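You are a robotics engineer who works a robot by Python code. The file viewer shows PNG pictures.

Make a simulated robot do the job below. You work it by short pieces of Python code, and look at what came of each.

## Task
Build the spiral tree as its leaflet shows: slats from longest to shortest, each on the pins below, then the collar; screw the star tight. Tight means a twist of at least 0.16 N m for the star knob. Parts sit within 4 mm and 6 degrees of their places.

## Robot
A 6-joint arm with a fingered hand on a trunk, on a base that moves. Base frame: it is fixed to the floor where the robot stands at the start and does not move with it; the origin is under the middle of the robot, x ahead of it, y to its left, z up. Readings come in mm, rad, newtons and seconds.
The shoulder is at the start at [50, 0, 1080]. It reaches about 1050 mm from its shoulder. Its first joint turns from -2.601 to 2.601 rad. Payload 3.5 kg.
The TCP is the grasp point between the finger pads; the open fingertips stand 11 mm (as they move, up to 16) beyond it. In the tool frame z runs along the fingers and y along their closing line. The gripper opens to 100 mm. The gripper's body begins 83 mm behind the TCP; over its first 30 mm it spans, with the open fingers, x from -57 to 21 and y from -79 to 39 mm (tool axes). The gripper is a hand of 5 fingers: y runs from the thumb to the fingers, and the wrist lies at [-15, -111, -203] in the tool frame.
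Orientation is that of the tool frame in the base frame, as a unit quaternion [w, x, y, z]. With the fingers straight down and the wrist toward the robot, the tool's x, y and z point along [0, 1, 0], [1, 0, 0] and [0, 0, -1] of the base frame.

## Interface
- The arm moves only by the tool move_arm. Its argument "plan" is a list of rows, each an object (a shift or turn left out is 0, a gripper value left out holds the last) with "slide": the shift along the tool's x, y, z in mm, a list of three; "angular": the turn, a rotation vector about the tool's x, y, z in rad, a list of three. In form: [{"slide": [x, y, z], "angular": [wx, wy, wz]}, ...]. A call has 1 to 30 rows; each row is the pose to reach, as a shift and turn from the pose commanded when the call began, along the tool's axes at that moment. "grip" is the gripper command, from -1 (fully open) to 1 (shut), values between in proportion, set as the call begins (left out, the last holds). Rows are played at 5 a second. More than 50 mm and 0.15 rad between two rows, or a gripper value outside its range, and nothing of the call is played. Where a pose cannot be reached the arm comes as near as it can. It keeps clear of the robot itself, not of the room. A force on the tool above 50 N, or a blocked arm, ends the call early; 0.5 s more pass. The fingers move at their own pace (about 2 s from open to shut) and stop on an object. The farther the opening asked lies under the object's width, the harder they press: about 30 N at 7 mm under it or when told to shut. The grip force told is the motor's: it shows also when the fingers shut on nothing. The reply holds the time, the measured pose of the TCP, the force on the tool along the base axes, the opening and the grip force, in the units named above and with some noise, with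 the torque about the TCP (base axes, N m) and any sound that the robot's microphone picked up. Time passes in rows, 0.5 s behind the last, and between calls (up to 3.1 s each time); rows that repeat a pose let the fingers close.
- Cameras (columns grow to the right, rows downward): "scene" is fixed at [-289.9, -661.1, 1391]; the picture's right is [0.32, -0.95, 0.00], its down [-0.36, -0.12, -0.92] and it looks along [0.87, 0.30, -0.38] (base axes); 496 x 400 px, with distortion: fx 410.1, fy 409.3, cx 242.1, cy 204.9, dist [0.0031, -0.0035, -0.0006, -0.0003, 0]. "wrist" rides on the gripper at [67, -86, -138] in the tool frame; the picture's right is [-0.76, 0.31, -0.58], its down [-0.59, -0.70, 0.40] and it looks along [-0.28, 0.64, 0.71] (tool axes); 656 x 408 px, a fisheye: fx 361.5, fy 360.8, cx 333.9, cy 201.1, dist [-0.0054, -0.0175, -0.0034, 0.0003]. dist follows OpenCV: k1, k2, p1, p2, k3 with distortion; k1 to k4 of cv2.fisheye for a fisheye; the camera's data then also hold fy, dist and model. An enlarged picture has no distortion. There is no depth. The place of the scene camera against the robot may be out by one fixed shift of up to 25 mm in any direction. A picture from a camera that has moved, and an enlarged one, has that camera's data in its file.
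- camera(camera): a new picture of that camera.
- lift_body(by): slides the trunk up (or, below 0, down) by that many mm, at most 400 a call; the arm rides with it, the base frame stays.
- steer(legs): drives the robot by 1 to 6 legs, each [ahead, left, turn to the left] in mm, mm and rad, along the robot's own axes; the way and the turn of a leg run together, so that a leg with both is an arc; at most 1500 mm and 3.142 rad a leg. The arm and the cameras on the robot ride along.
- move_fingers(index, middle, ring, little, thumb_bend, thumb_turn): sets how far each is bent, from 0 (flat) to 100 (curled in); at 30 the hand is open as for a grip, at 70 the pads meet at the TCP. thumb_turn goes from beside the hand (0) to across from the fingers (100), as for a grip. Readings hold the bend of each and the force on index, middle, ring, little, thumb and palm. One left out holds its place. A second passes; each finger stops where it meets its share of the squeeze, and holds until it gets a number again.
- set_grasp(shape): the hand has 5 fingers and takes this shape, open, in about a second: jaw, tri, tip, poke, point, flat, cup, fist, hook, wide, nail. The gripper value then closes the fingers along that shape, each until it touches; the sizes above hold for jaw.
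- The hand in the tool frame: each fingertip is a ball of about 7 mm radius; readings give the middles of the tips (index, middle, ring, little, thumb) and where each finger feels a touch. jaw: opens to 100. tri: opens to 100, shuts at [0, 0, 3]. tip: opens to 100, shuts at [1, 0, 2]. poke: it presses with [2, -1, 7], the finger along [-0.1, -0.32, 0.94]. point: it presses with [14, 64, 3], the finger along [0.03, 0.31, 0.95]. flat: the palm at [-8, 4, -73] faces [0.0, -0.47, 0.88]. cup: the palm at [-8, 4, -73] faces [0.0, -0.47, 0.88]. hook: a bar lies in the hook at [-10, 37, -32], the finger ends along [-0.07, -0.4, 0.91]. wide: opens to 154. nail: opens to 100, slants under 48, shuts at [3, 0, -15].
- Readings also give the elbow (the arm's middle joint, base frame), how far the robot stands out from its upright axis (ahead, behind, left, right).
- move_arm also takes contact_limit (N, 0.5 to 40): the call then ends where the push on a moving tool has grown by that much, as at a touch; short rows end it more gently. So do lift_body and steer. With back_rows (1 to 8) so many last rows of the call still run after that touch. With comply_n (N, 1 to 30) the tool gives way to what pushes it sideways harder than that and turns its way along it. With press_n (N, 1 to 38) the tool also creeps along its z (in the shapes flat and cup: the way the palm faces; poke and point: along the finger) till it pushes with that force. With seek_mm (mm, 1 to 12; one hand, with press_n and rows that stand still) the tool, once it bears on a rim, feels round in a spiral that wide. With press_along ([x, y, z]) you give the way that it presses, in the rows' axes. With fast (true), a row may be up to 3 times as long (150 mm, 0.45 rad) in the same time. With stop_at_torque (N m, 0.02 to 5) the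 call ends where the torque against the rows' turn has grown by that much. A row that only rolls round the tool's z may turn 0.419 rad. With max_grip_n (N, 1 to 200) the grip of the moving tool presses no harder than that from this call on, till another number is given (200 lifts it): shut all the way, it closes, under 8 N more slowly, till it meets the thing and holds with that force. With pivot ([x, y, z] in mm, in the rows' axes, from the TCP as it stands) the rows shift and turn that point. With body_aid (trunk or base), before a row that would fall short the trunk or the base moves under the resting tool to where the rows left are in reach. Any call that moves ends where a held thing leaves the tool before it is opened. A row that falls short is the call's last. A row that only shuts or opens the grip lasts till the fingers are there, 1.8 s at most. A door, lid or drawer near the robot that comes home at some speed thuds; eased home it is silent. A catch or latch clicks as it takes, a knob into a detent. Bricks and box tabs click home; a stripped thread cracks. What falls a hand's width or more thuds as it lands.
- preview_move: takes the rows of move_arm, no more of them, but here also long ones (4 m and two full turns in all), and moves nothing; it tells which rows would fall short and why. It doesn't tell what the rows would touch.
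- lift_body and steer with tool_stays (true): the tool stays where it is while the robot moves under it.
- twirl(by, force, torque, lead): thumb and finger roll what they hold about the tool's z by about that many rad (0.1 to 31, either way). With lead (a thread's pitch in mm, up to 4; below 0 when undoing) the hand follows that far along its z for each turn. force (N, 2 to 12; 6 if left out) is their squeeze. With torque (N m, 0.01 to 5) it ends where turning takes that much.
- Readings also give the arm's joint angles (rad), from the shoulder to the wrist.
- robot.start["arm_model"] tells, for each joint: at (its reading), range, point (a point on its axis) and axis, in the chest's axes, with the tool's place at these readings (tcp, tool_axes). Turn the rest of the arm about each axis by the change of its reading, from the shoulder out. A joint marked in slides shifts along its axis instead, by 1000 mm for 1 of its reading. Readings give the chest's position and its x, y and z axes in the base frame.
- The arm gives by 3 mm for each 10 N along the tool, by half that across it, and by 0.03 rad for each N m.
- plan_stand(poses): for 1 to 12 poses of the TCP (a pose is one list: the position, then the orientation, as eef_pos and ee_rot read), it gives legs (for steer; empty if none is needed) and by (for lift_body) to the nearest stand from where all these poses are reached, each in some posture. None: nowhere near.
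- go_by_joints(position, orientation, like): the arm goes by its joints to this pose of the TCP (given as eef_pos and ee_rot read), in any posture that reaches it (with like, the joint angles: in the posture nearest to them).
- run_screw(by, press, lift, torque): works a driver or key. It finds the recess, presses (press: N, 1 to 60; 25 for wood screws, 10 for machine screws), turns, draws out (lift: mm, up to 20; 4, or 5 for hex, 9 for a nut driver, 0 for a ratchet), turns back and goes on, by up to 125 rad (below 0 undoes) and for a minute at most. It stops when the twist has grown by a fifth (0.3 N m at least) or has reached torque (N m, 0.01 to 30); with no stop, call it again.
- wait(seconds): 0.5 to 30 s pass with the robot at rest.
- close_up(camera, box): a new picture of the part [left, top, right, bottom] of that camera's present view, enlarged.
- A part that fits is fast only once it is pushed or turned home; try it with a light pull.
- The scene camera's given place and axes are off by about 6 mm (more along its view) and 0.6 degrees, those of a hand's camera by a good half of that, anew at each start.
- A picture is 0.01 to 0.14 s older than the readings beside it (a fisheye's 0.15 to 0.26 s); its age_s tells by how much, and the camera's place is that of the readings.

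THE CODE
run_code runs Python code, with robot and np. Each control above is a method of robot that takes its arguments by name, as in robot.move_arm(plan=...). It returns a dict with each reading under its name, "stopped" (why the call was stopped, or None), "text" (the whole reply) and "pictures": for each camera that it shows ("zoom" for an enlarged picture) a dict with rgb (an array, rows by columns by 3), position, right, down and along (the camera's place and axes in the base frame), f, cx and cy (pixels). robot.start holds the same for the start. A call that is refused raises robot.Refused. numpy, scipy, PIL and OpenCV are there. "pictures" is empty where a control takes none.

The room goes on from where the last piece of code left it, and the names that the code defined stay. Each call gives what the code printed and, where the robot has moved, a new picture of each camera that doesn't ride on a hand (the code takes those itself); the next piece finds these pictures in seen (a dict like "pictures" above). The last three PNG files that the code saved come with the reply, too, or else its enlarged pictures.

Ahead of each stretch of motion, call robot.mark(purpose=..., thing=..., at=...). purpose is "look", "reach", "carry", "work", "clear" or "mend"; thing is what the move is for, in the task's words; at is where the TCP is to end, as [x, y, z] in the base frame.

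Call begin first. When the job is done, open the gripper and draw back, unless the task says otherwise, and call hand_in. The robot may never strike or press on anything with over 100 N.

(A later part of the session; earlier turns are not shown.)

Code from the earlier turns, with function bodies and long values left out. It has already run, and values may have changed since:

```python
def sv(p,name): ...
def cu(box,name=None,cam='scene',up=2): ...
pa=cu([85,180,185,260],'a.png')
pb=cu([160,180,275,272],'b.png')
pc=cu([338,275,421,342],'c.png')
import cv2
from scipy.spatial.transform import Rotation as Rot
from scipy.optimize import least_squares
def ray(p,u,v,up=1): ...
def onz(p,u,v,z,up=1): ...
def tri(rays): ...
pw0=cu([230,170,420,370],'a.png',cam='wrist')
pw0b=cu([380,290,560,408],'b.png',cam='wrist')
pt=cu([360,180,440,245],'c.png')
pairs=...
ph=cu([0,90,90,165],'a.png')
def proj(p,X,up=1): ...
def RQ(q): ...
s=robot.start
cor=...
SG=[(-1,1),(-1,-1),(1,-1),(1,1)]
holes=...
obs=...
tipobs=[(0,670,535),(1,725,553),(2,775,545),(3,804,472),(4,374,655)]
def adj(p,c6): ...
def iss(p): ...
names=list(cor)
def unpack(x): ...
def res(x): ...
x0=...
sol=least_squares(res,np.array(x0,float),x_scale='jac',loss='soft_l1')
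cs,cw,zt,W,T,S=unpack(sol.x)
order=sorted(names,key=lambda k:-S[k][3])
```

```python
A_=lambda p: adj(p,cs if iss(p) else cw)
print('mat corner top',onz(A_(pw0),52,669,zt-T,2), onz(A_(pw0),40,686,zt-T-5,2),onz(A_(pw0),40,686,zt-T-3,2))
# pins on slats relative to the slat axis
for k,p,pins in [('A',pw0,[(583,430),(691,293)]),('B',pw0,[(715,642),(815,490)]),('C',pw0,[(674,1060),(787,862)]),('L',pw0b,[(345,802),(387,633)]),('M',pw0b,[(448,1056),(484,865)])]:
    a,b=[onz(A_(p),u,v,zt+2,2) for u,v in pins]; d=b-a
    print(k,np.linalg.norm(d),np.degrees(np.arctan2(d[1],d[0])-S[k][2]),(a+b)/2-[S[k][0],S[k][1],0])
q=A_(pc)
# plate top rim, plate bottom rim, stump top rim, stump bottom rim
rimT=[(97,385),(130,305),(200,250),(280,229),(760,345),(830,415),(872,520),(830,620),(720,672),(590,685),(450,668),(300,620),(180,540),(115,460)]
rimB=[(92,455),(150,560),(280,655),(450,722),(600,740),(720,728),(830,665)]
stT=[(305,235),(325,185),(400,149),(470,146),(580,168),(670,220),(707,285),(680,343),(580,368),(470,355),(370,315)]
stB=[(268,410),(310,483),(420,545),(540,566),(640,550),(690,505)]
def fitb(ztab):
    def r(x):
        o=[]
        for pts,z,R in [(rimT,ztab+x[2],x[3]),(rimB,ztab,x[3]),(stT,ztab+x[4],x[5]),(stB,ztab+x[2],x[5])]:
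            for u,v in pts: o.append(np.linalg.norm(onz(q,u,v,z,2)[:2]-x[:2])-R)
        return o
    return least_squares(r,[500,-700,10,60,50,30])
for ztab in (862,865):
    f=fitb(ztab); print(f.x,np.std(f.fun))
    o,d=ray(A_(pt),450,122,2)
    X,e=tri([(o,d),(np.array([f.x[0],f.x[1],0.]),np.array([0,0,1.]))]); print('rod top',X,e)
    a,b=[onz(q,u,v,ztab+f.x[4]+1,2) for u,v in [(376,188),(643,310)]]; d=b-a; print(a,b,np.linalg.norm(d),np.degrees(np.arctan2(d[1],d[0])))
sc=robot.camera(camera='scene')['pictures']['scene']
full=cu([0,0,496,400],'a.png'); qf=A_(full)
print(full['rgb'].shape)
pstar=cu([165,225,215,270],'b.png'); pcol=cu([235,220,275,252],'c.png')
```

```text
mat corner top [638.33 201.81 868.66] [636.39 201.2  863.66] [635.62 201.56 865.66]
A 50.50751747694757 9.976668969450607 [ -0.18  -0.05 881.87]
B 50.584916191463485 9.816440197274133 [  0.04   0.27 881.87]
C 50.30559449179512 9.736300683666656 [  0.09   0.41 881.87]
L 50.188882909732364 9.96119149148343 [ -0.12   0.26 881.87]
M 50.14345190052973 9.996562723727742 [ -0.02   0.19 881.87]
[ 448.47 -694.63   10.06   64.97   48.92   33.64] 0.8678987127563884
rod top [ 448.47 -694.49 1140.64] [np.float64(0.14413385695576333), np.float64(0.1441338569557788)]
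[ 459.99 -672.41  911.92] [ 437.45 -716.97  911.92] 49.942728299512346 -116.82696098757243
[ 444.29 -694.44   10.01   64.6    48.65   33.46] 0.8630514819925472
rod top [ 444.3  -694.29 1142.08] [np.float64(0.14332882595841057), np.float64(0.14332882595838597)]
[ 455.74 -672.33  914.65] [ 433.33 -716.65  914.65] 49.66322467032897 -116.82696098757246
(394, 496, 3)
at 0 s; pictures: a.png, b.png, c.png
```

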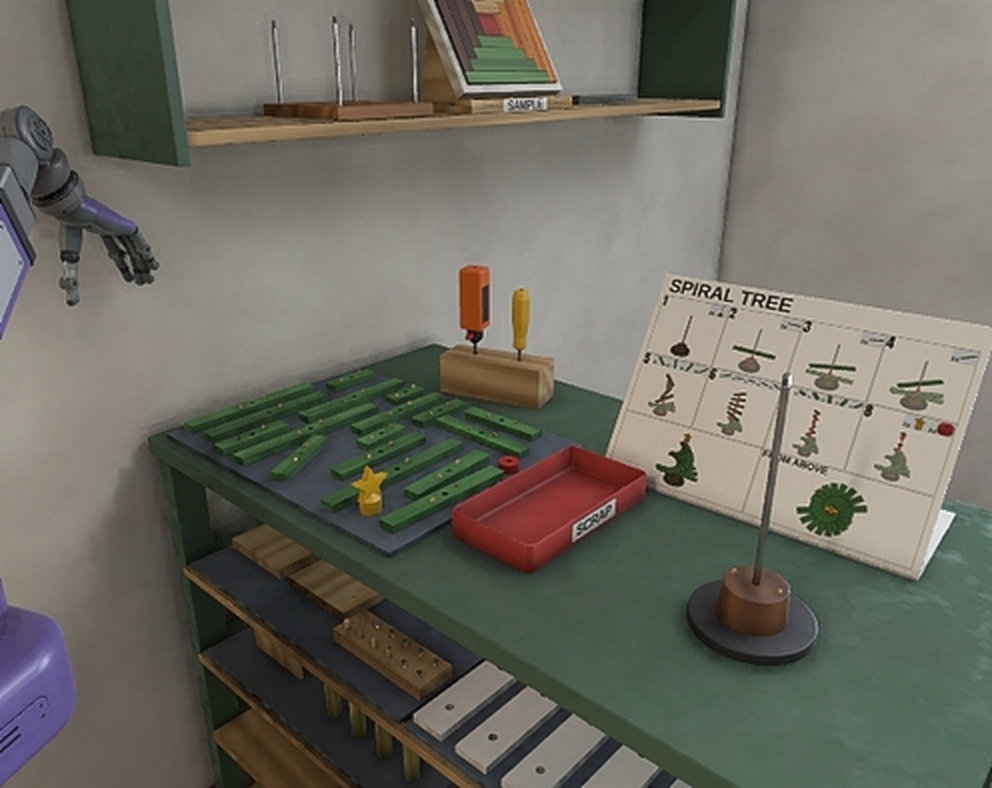

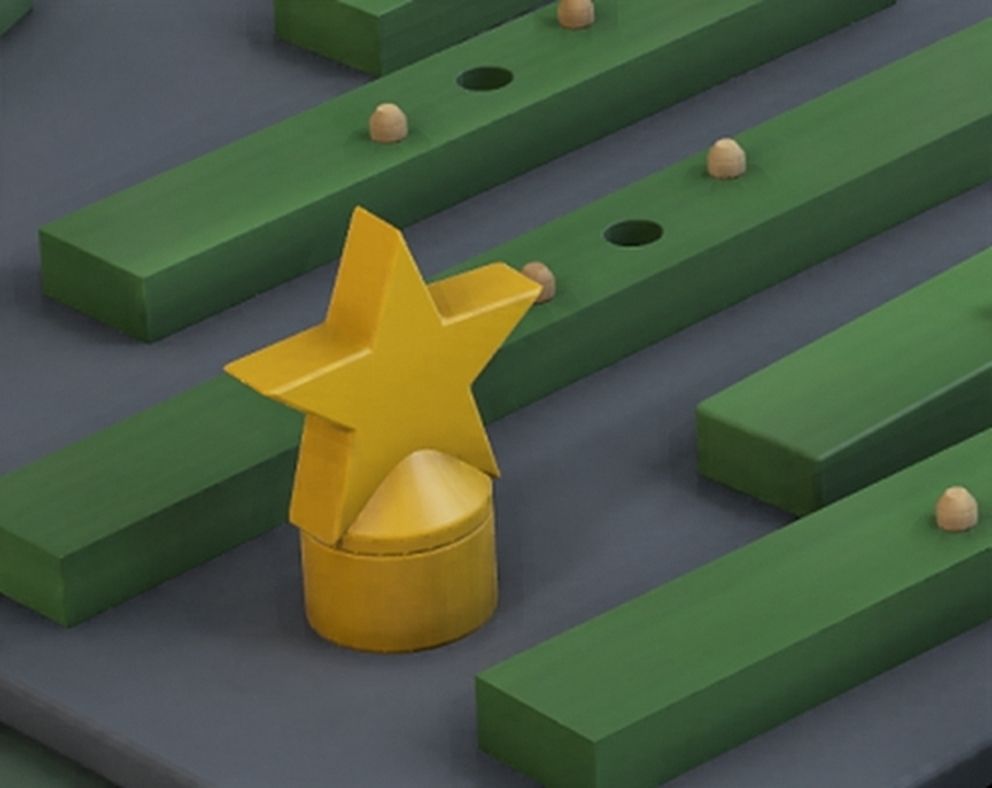

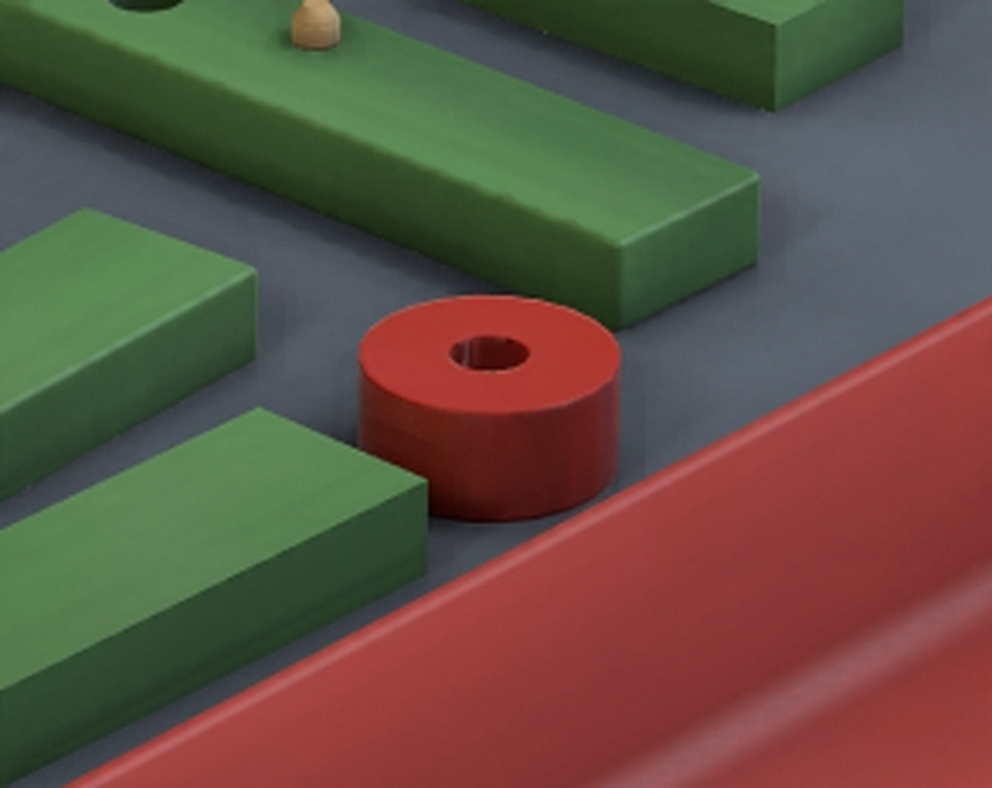

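```python
import time
a0=np.radians(-22.2); U=np.array([np.cos(a0),np.sin(a0),0]); V=np.array([-np.sin(a0),np.cos(a0),0])
uv=lambda X: np.array([X@U,X@V,X[2]])
zT=864
for n,(u,v) in dict(tabFL=(149,437),tabBL=(437,344),tabF=(745,787),tabF2=(450,615),leafL=(606,458),leafR=(918,580),trayFR=(527,573),trayBR=(645,497),blockL=(440,389),blockR=(538,408),blockRR=(553,395)).items():
    print(n,uv(onz(qf,u,v,zT,2)))
def onplane(p,u,v,n,c,up=2):
    o,d=ray(p,u,v,up); return o+d*(c-o@n)/(d@n)
for vw in (480,500,520):
    X=onplane(qf,93,153,V,vw); print('shelf side at wall',uv(X),'front',uv(onplane(qf,182,166,U,X@U)), 'far',uv(onz(qf,724,117,X[2],2)))
print('driver top',uv(onplane(qf,475,266,U,980)), 'leaf top',uv(onplane(qf,668,273,V,-150)))
ws=cu([500,0,656,200],'a.png',cam='wrist'); ss=cu([20,0,200,110],'b.png'); ss2=cu([280,0,400,90],'c.png')
for k in order: print(k,uv(np.array([S[k][0],S[k][1],0]))[:2])
```

```text
tabFL [493.52 443.8  864.  ]
tabBL [1129.14  428.29  864.  ]
tabF [ 473.78 -560.97  864.  ]
tabF2 [ 478.82 -227.82  864.  ]
leafL [ 904.85 -144.09  864.  ]
leafR [ 873.86 -583.95  864.  ]
trayFR [ 593.47 -241.17  864.  ]
trayBR [ 839.01 -250.16  864.  ]
blockL [945.44 240.78 864.  ]
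blockR [991.36  51.2  864.  ]
blockRR [1056.41   67.82  864.  ]
shelf side at wall [ 501.75  480.   1292.9 ] front [ 501.75  239.13 1291.38] far [1930.75  217.03 1292.9 ]
shelf side at wall [ 510.56  500.   1291.13] front [ 510.56  255.13 1289.59] far [1963.3   232.66 1291.13]
shelf side at wall [ 519.36  520.   1289.37] front [ 519.36  271.12 1287.8 ] far [1995.85  248.29 1289.37]
driver top [ 980.    184.03 1092.6 ] leaf top [1035.65 -150.   1121.73]
D [659.98 245.32]
M [654.02  40.78]
A [661.56 405.36]
B [656.63 350.54]
G [793.4  297.93]
O [646.32 -60.4 ]
I [804.27 194.02]
P [824.33  32.82]
L [676.32 100.61]
N [698.17 -18.15]
Q [881.45  39.37]
E [595.39 183.64]
C [588.07 297.13]
J [847.54 144.09]
F [851.23 375.03]
K [721.01 147.23]
H [864.97 246.17]
at 0 s; pictures: a.png, b.png, c.png
```

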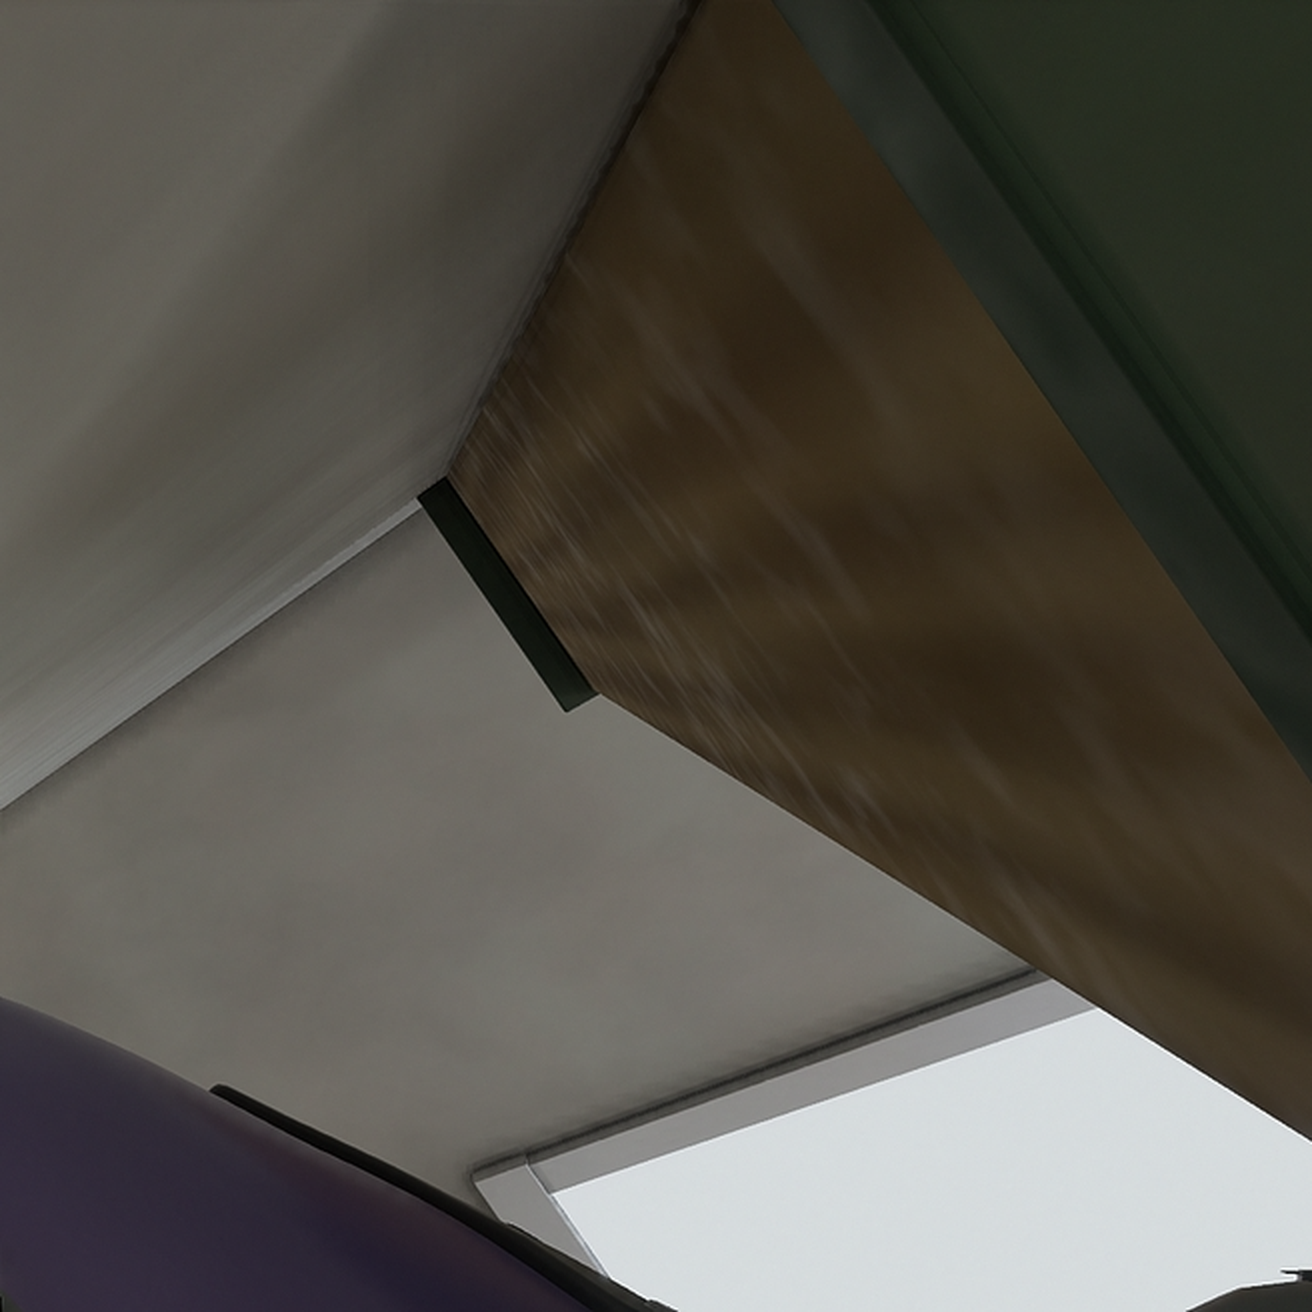

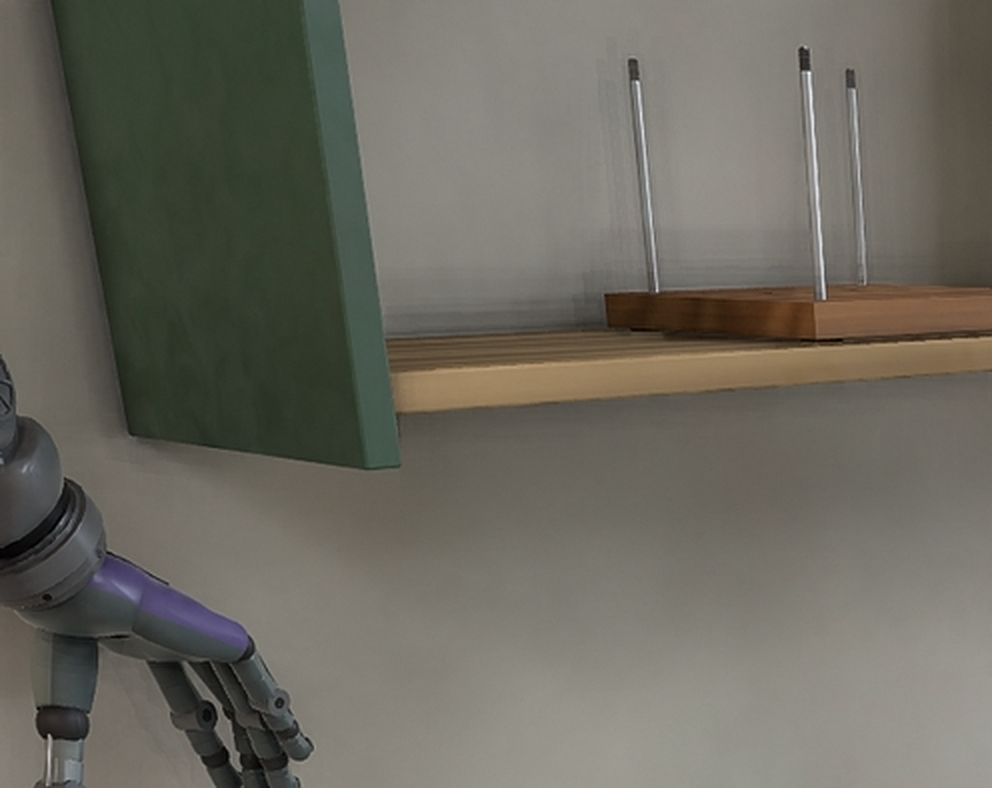

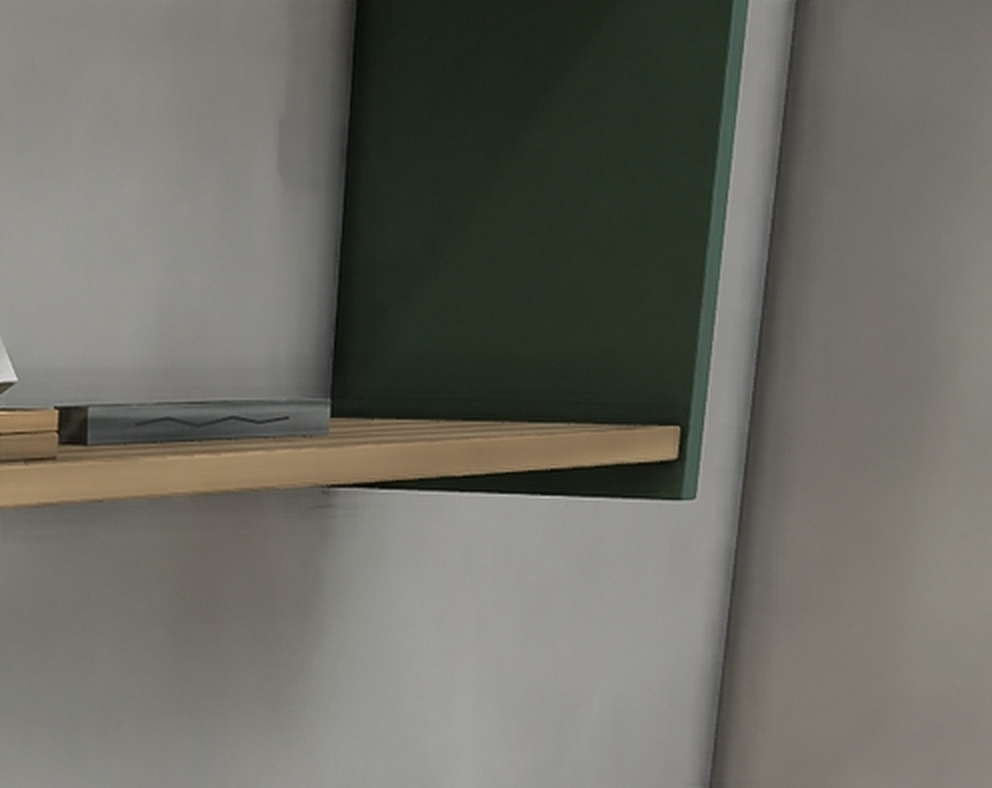

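```python
r=robot.camera(camera='wrist'); print(r.keys(), r['text'])
ps=[robot.camera(camera='wrist')['pictures']['wrist'] for i in range(4)]
for p in ps: print(p['position'],p['along'].tolist())
def Rz(psi):
    c,s=np.cos(np.radians(psi)),np.sin(np.radians(psi))
    return Rot.from_matrix(np.array([[c,s,0],[s,-c,0],[0,0,-1.]]).T)
def arm(P,R,sh):
    Wc=np.array(P)+R.apply([-15,-111,-203]); d=Wc-sh; L=np.linalg.norm(d)
    ax=R.apply([0,0.6023,0.7983]); return L,np.degrees(np.arccos(ax@d/L)),np.degrees(np.arcsin(d[2]/L))
ROD=np.array([446,-694.5,1141.])
def tcp_for(c,psi,h,z): return np.array([c[0]-h*np.cos(np.radians(psi)),c[1]-h*np.sin(np.radians(psi)),z])
hs={k:min(36,S[k][3]/2-17) for k in order}
for su,sv_,sz in [(165,-20,1170)]:
    sh=U*su+V*sv_+[0,0,sz]
    for i,k in enumerate(order):
        th=np.degrees(S[k][2]); fin=(73.2+20*i+60)%180-60
        print(i+1,k,'pick',[ (round(ps_),np.round(arm(tcp_for(S[k],ps_,hs[k],878),Rz(ps_),sh)[:2]).tolist(),round(arm(tcp_for(S[k],ps_,hs[k],950),Rz(ps_),sh)[0])) for ps_ in (th,th+180)],'fin',round(fin),np.round(arm(tcp_for(ROD,fin,hs[k],1180),Rz(fin),sh)),np.round(arm(tcp_for(ROD,fin,hs[k],922+12*i),Rz(fin),sh)))
```

```text
dict_keys(['stopped', 'text', 'taken', 'pictures']) taken
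[ 485.4  271.9 1258.9] [0.6411, -0.2837, -0.7132]
[ 485.4  271.9 1258.9] [0.6411, -0.2837, -0.7132]
[ 485.4  271.9 1258.9] [0.6411, -0.2837, -0.7132]
[ 485.4  271.9 1258.9] [0.6411, -0.2837, -0.7132]
1 D pick [(-23, [589.0, 105.0], 583), (157, [574.0, 73.0], 567)] fin 73 [689.  86.  18.] [657.  68.  -4.]
2 M pick [(-22, [479.0, 94.0], 471), (158, [550.0, 86.0], 543)] fin 93 [730.  96.  17.] [699.  80.  -3.]
3 A pick [(-22, [703.0, 111.0], 697), (158, [638.0, 66.0], 632)] fin 113 [768. 106.  16.] [738.  92.  -2.]
4 B pick [(-22, [659.0, 109.0], 653), (158, [608.0, 68.0], 602)] fin -47 [645. 100.  19.] [609.  84.  -1.]
5 G pick [(-22, [725.0, 105.0], 719), (158, [716.0, 74.0], 710)] fin -27 [617.  89.  20.] [579.  72.   0.]
6 O pick [(-25, [450.0, 88.0], 441), (155, [557.0, 91.0], 550)] fin -7 [602.  80.  21.] [563.  62.   2.]
7 I pick [(-22, [678.0, 101.0], 673), (158, [703.0, 79.0], 698)] fin 13 [603.  74.  21.] [565.  56.   3.]
8 P pick [(65, [554.0, 44.0], 547), (245, [784.0, 120.0], 779)] fin 33 [621.  74.  20.] [584.  58.   4.]
9 L pick [(-22, [523.0, 98.0], 516), (158, [569.0, 82.0], 563)] fin 53 [651.  79.  19.] [617.  65.   5.]
10 N pick [(-20, [498.0, 88.0], 490), (160, [605.0, 91.0], 599)] fin 73 [689.  86.  18.] [659.  76.   5.]
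11 Q pick [(68, [612.0, 45.0], 606), (248, [840.0, 121.0], 835)] fin 93 [730.  96.  17.] [702.  87.   6.]
12 E pick [(3, [448.0, 89.0], 440), (183, [546.0, 90.0], 539)] fin 113 [768. 106.  16.] [743.  99.   7.]
13 C pick [(-22, [574.0, 109.0], 567), (158, [525.0, 68.0], 517)] fin -47 [645. 100.  19.] [617.  92.   9.]
14 J pick [(-22, [695.0, 98.0], 690), (158, [740.0, 82.0], 735)] fin -27 [617.  89.  20.] [589.  81.  11.]
15 F pick [(-24, [826.0, 108.0], 821), (156, [785.0, 71.0], 780)] fin -7 [605.  80.  21.] [579.  72.  12.]
16 K pick [(-20, [588.0, 98.0], 582), (160, [610.0, 82.0], 604)] fin 13 [605.  74.  21.] [582.  67.  13.]
17 H pick [(-21, [769.0, 101.0], 764), (159, [757.0, 78.0], 752)] fin 33 [617.  74.  20.] [598.  68.  14.]
at 0 s; pictures: none, as the robot has not moved
```

```python
from scipy.spatial.transform import Slerp
from scipy.interpolate import CubicSpline, PchipInterpolator
st={'r':robot.start}
st['P']=np.array(robot.start['eef_pos'],float); st['R']=RQ(robot.start['ee_rot'])
def meas(r=None):
    r=r or st['r']; return np.array(r['eef_pos'],float),RQ(r['ee_rot'])
def yaw(R): x=R.apply([1,0,0]); return np.degrees(np.arctan2(x[1],x[0]))
def rep(r,tag=''):
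    st['r']=r; P,R=meas(r)
    print(tag,'t',r['clock'],'P',P,'dP',P-st['P'],'dR',np.degrees((R*st['R'].inv()).as_rotvec()),'yaw %.1f'%yaw(R),'F',r['ft_force'],'T',r['ft_torque'],'w',r['width'],'gf',r['grip_force'],'STOP '+str(r['stopped']) if r['stopped'] else '')
    return r
def sync(r):
    st['r']=r; st['P'],st['R']=meas(r)
def rows_for(poses):
    Ri=st['R'].inv()
    return [{'slide':[float(a) for a in Ri.apply(P-st['P'])],'angular':[float(a) for a in (Ri*R).as_rotvec()]} for P,R in poses]
def play(poses,tag='',**kw):
    # split into calls of at most 30 rows and under half a turn
    while poses:
        n=0
        while n<min(30,len(poses)) and (st['R'].inv()*poses[n][1]).magnitude()<3.1 and (n==0 or np.linalg.norm((st['R'].inv()*poses[n][1]).as_rotvec()-(st['R'].inv()*poses[n-1][1]).as_rotvec())<1): n+=1
        part,poses=poses[:n],poses[n:]
        r=robot.move_arm(plan=rows_for(part),**kw)
        st['P'],st['R']=np.array(part[-1][0],float),part[-1][1]
        rep(r,tag)
        if r['stopped']:
            sync(r); return r
    return r
def spline(way,step=42,astep=0.135,ease=True,Rf=None):
    # way: list of (x,y,z,yaw in degrees), first is the present pose
    way=np.array(way,float); w=way*[1,1,1,np.radians(1)*step/astep]
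    t=np.r_[0,np.cumsum(np.linalg.norm(np.diff(w,axis=0),axis=1))]
    f=PchipInterpolator(t,way); q=f(np.linspace(0,t[-1],1500))
    ds=np.maximum(np.linalg.norm(np.diff(q[:,:3],axis=0),axis=1)/step,np.abs(np.radians(np.diff(q[:,3])))/astep)
    s=np.r_[0,np.cumsum(ds)]+np.arange(1500)*1e-9; Lr=s[-1]
    n=max(1,int(np.ceil(Lr+(1.0 if ease else 0)))); wt=np.ones(n)
    if ease and n>=3: wt[0]=0.6; wt[-1]=0.4
    ss=np.cumsum(wt)/wt.sum()*Lr
    out=np.array([np.interp(ss,s,q[:,j]) for j in range(4)]).T
    return [(o[:3],(Rf or Rz)(o[3])) for o in out]
def here(ref=None):
    y=yaw(st['R']); 
    if y<-100: y+=360
    return [*st['P'],y]
gD=tcp_for(S['D'],157.5,36,985)
robot.mark(purpose='reach',thing='longest slat',at=gD.tolist())
r=rep(robot.set_grasp(shape='tri')); print(r['fingertips'],r['bend'])
path=spline([here(),[590,150,1030,105],[*gD,157.5]])
print(len(path),robot.preview_move(plan=rows_for(path))['text'])
r=play(path,grip=0.24); print(r['text'])
```

```text
t 0.9 P [ 572.   204.5 1120.9] dP [-0.2  0.   0.3] dR [0. 0. 0.] yaw 89.8 F [-0.3, 0.7, 0.0] T [0.03, -0.01, 0.01] w 99.9 gf 0.1 
[[9.5, 55.4, 0.5], [-8.1, 56.8, 2.4], [-23.9, -15.0, -34.8], [-34.5, -14.1, -40.8], [-0.2, -58.2, 2.6]] [31.0, 30.0, 90.0, 91.0, 29.0, 98.0]
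11 would fall short: row 3, 4, 10, 11 (row 3: joint 3 at its end (1 is at the shoulder); short by 37.0 mm and 0.105 rad; the last pose is in reach with the trunk moved by 100.0 mm; with body_aid the robot looks for a place from which the rows are in reach)
fingertips at the last pose, as now bent (base frame): [[749.0, 18.0, 986.0], [766.0, 13.0, 982.0], [753.0, -59.0, 1020.0], [763.0, -63.0, 1027.0], [714.0, -90.0, 982.0]]
 t 2.0 P [ 581.8  174.3 1061.7] dP [-155.21  210.31   76.7 ] dR [  0.28   0.19 -59.63] yaw 97.9 F [0.1, -0.6, 0.7] T [0.02, -0.02, -0.01] w 52.9 gf 0.0 
clock: 2.0
eef_pos: [581.8, 174.3, 1061.7]
ee_rot: [-0.002, 0.657, 0.754, 0.002]
ft_force: [0.1, -0.6, 0.7]
ft_torque: [0.02, -0.02, -0.01]
width: 52.9
grip_force: 0.0
shape: tri
bend: [52.0, 53.0, 93.0, 95.0, 45.0, 100.0]
finger forces: [0.1, 0.0, 0.0, 0.0, 0.0, 0.0]
fingertips: [[8.8, 30.1, 4.0], [-9.2, 28.3, 4.1], [-24.4, -15.1, -41.4], [-32.8, -15.9, -48.1], [0.3, -31.6, 2.6]]
joint angles: [-0.326, 1.963, 0.0, 0.003, -0.113, -1.326, 0.182]
elbow: [383.5, 116.4, 1225.8]
out of reach, approached as far as the arm can: row 3 (row 3: joint 3 at its end (1 is at the shoulder); short by 37.0 mm and 0.105 rad)
joints allow a turn about the tool's z of: [1.396, -1.047]
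trunk travel left (down, up): [-575.0, 135.0]
robot x, y, heading: [-3.6, 1.5, -0.001]
stands out: [643.0, 310.0, 310.0, 310.0]
chest position: [0.1, 0.3, 1079.6]
chest axes: [[1.0, 0.0, -0.0005], [0.0, 1.0, -0.001], [0.0005, 0.001, 1.0]]
at 2 s; pictures: scene
```

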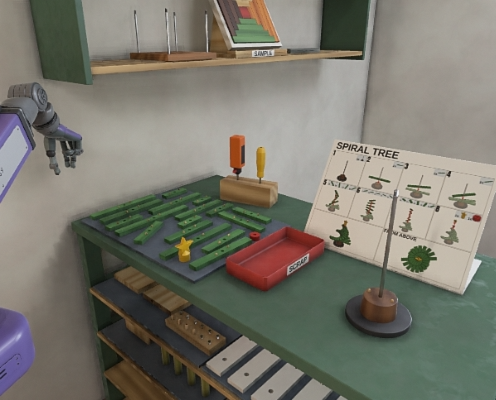

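```python
sync(st['r'])
def pv(path):
    r=robot.preview_move(plan=rows_for(path)); return r
path=spline([here(),[660,110,1020,115],[*gD,157.5]])
print([np.round(arm(P,R,np.array([50,0,1080]))).tolist() for P,R in path])
r=pv(path); print(r)
for y in (140,145,150,155):
    print(y,pv([(np.array([660,110,1020.]),Rz(115)),(gD,Rz(y))])['text'])
```

```text
[[493.0, 74.0, 21.0], [510.0, 71.0, 18.0], [531.0, 70.0, 16.0], [552.0, 71.0, 14.0], [576.0, 73.0, 13.0], [600.0, 76.0, 12.0], [626.0, 80.0, 11.0], [650.0, 85.0, 10.0], [674.0, 89.0, 9.0], [683.0, 91.0, 9.0]]
{'stopped': None, 'text': "would fall short: row 9, 10 (row 9: the arm would meet the robot's body; short by 12.0 mm and 0.052 rad; the last pose is in reach with the trunk moved by 100.0 mm; with body_aid the robot looks for a place from which the rows are in reach)\nfingertips at the last pose, as now bent (base frame): [[737.0, -9.0, 984.0], [752.0, -17.0, 984.0], [751.0, -60.0, 1030.0], [759.0, -62.0, 1037.0], [724.0, -62.0, 986.0]]", 'would fall short': "row 9, 10 (row 9: the arm would meet the robot's body; short by 12.0 mm and 0.052 rad; the last pose is in reach with the trunk moved by 100.0 mm; with body_aid the robot looks for a place from which the rows are in reach)", 'fingertips at the last pose, as now bent (base frame)': [[737.0, -9.0, 984.0], [752.0, -17.0, 984.0], [751.0, -60.0, 1030.0], [759.0, -62.0, 1037.0], [724.0, -62.0, 986.0]], 'pictures': {}}
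140 every row is in reach
fingertips at the last pose, as now bent (base frame): [[745.0, -11.0, 983.0], [757.0, -23.0, 985.0], [743.0, -64.0, 1030.0], [750.0, -69.0, 1037.0], [716.0, -57.0, 986.0]]
145 every row is in reach
fingertips at the last pose, as now bent (base frame): [[743.0, -10.0, 983.0], [756.0, -21.0, 985.0], [745.0, -63.0, 1030.0], [753.0, -67.0, 1037.0], [718.0, -59.0, 986.0]]
150 every row is in reach
fingertips at the last pose, as now bent (base frame): [[740.0, -10.0, 984.0], [755.0, -19.0, 984.0], [747.0, -62.0, 1030.0], [756.0, -65.0, 1037.0], [720.0, -60.0, 986.0]]
155 would fall short: row 2 (row 2: the arm would meet the robot's body; short by 18.0 mm and 0.07 rad; the last pose is in reach with the trunk moved by 50.0 mm; with body_aid the robot looks for a place from which the rows are in reach)
fingertips at the last pose, as now bent (base frame): [[738.0, -9.0, 984.0], [753.0, -17.0, 984.0], [750.0, -61.0, 1030.0], [758.0, -64.0, 1037.0], [723.0, -62.0, 986.0]]
at 2 s; pictures: scene
```

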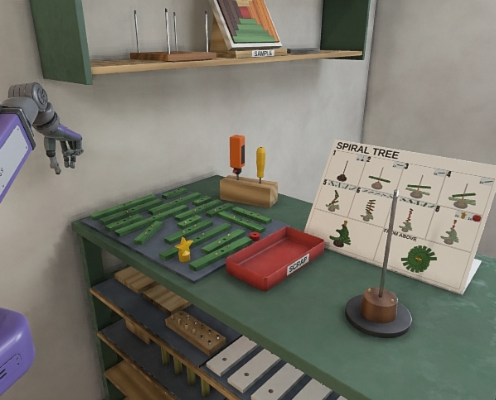

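```python
sh0=np.array([50,0,1080.])
def pose_rel(el,dl,L=650,az=10):
    Wc=sh0+L*np.array([np.cos(np.radians(el))*np.cos(np.radians(az)),np.cos(np.radians(el))*np.sin(np.radians(az)),np.sin(np.radians(el))])
    R=Rz(az+dl+90); return Wc-R.apply([-15,-111,-203]),R
for el in (-14,-8,0,8,14,20):
    for sg in (1,-1):
        dls=[sg*d for d in range(0,150,5)]
        r=pv([pose_rel(el,d) for d in dls]); w=r.get('would fall short')
        if w:
            n=int(w.split('row ')[1].split(',')[0].split(' ')[0]); print(el,'last ok',dls[n-2],np.round(arm(*pose_rel(el,dls[n-2]),sh0)),w[w.find('('):][:70])
        else: print(el,sg,'all ok')
```

```text
-14 1 all ok
-14 -1 all ok
-8 1 all ok
-8 -1 all ok
0 last ok 135 [650. 115.   0.] (row 29: joint 5 at its end (1 is at the shoulder); short by 10.0 mm a
0 last ok -135 [650. 115.   0.] (row 29: joint 5 at its end (1 is at the shoulder); short by 9.0 mm an
8 last ok 70 [650.  85.   8.] (row 16: the arm would meet the robot's body; short by 3.0 mm and 0.03
8 last ok -120 [650. 114.   8.] (row 26: joint 5 at its end (1 is at the shoulder); short by 6.0 mm an
14 last ok 70 [650.  90.  14.] (row 16: the arm would meet the robot's body; short by 12.0 mm and 0.1
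14 last ok -110 [650. 113.  14.] (row 24: joint 5 at its end (1 is at the shoulder); short by 3.0 mm an
20 last ok 65 [650.  92.  20.] (row 15: the arm would meet the robot's body; short by 5.0 mm and 0.05
20 last ok -105 [650. 115.  20.] (row 23: joint 5 at its end (1 is at the shoulder); short by 9.0 mm an
at 2 s; pictures: scene
```

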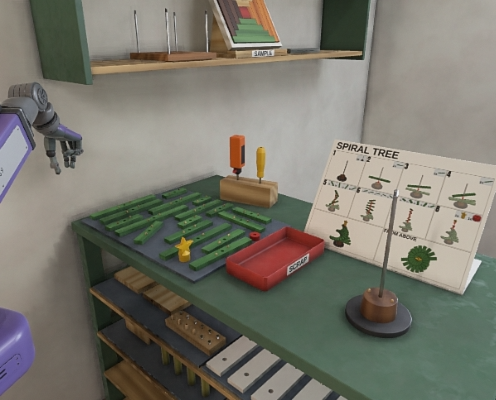

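```python
def go(path,tag='',**kw):
    r=pv(path[:30]) if (st['R'].inv()*path[:30][-1][1]).magnitude()<3.1 else pv(path[:20])
    if r.get('would fall short'): raise Exception(r['would fall short'])
    return play(path,tag,**kw)
gD=tcp_for(S['D'],157.5,36,975)
robot.mark(purpose='reach',thing='longest slat',at=gD.tolist())
r=go(spline([here(),[660,110,1020,112],[*gD,142]]),grip=0.24)
print(r['fingertips'],r['width'],r['bend'])
views=[]
def snap(tag=''):
    p=robot.camera(camera='wrist')['pictures']['wrist']; p['tag']=tag; return p
w1=snap(); sv(w1,'a.png')
w1z=cu([200,130,480,408],'b.png',cam='wrist')
r=rep(robot.lift_body(by=130,tool_stays=True),'lift')
print(r['chest position'],r['trunk travel left (down, up)'])
```

```text
t 5.2 P [735.  -34.4 978.4] dP [-2.01  1.61  3.4 ] dR [-0.51 -0.07 -0.17] yaw 141.8 F [0.7, -0.4, 0.9] T [-0.01, 0.03, -0.02] w 39.3 gf 0.0 
[[8.2, 26.1, 3.2], [-8.7, 26.2, 3.9], [-22.4, -17.1, -40.0], [-34.5, -16.6, -47.8], [0.0, -27.5, 3.2]] 39.3 [55.0, 55.0, 94.0, 95.0, 55.0, 100.0]
lift t 7.8 P [734.3 -33.8 976.1] dP [-2.71  2.21  1.1 ] dR [-0.29  0.22 -0.07] yaw 141.9 F [0.6, -0.6, -0.1] T [0.0, 0.02, 0.05] w 39.3 gf 0.0 
[0.8, 0.7, 1206.8] [-705.0, 5.0]
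at 8 s; pictures: scene, a.png, b.png
```

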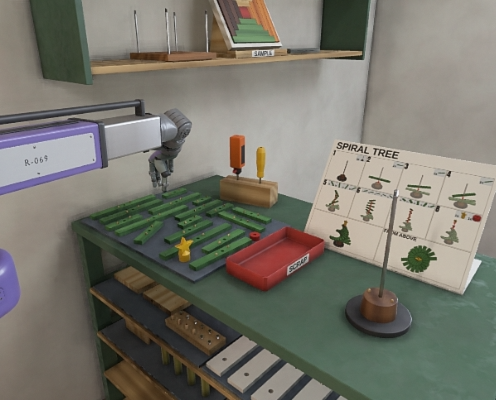

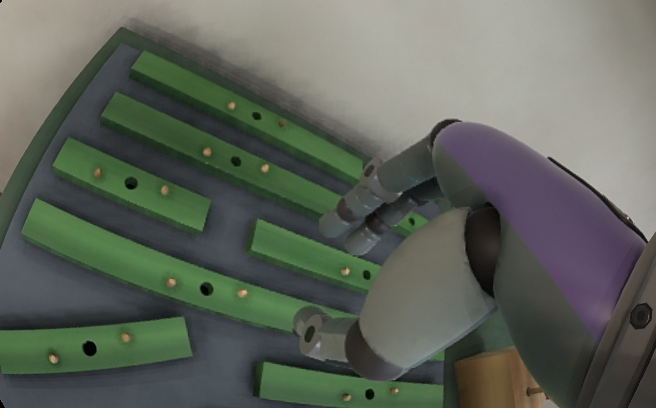

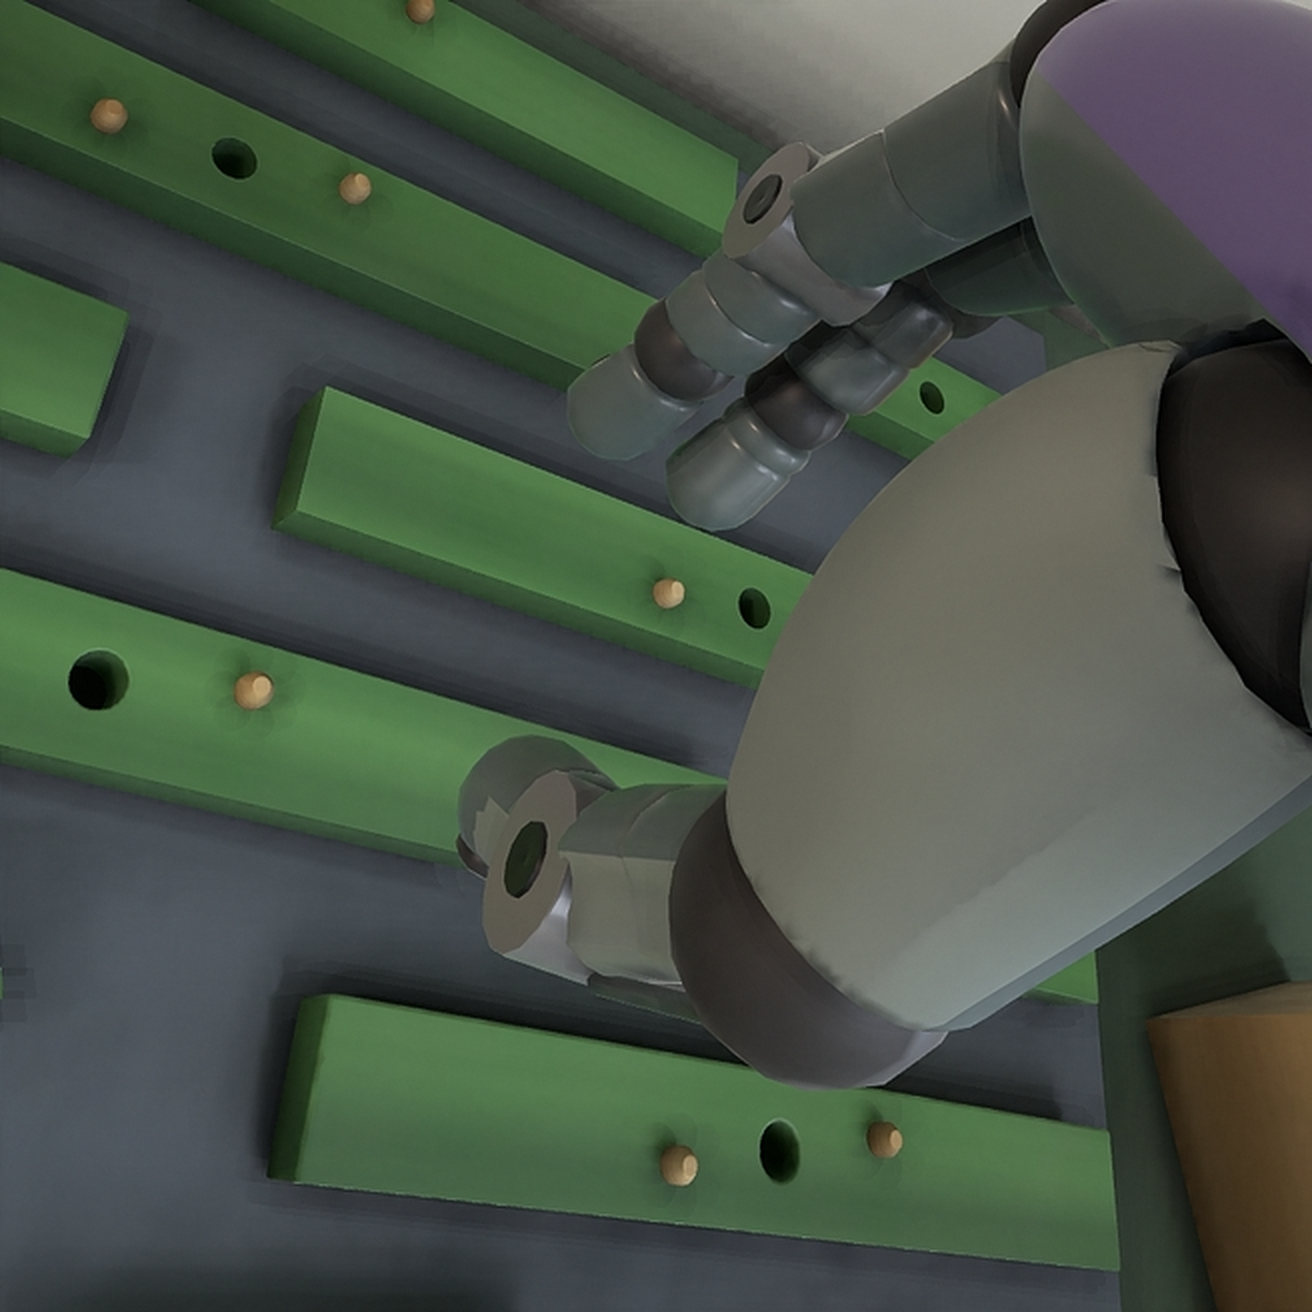

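```python
w2=snap()
r=rep(robot.steer(legs=[[114,-37,-0.405]],tool_stays=True),'steer'); print(r['text'])
sync(r)
w3=snap(); sv(w3,'a.png')
w3a=cu([10,20,290,250],'b.png',cam='wrist'); w3b=cu([10,170,330,408],'c.png',cam='wrist')
```

```text
steer t 11.7 P [733.7 -37.5 976.5] dP [-3.31 -1.49  1.5 ] dR [-0.43  0.15 -0.43] yaw 141.6 F [-0.6, 0.8, -0.2] T [-0.04, -0.01, 0.0] w 39.3 gf 0.0 
clock: 11.7
eef_pos: [733.7, -37.5, 976.5]
ee_rot: [0.0, 0.329, 0.944, -0.004]
ft_force: [-0.6, 0.8, -0.2]
ft_torque: [-0.04, -0.01, 0.0]
width: 39.3
grip_force: 0.0
shape: tri
bend: [55.0, 55.0, 94.0, 95.0, 55.0, 100.0]
finger forces: [0.0, 0.0, 0.0, 0.0, 0.0, 0.0]
fingertips: [[8.2, 26.1, 3.2], [-8.7, 26.2, 3.9], [-22.4, -17.1, -40.0], [-34.5, -16.6, -47.8], [0.0, -27.5, 3.2]]
joint angles: [-0.307, 1.522, 0.0, 0.051, 0.571, -1.201, -1.127]
elbow: [575.9, -124.3, 1185.5]
trunk travel left (down, up): [-703.0, 7.0]
robot x, y, heading: [102.2, -57.8, -0.407]
stands out: [636.0, 341.0, 330.0, 310.0]
chest position: [104.0, -57.8, 1207.5]
chest axes: [[0.9169, -0.3991, -0.0005], [0.3991, 0.9169, -0.0013], [0.001, 0.001, 1.0]]
at 12 s; pictures: scene, a.png, b.png, c.png
```

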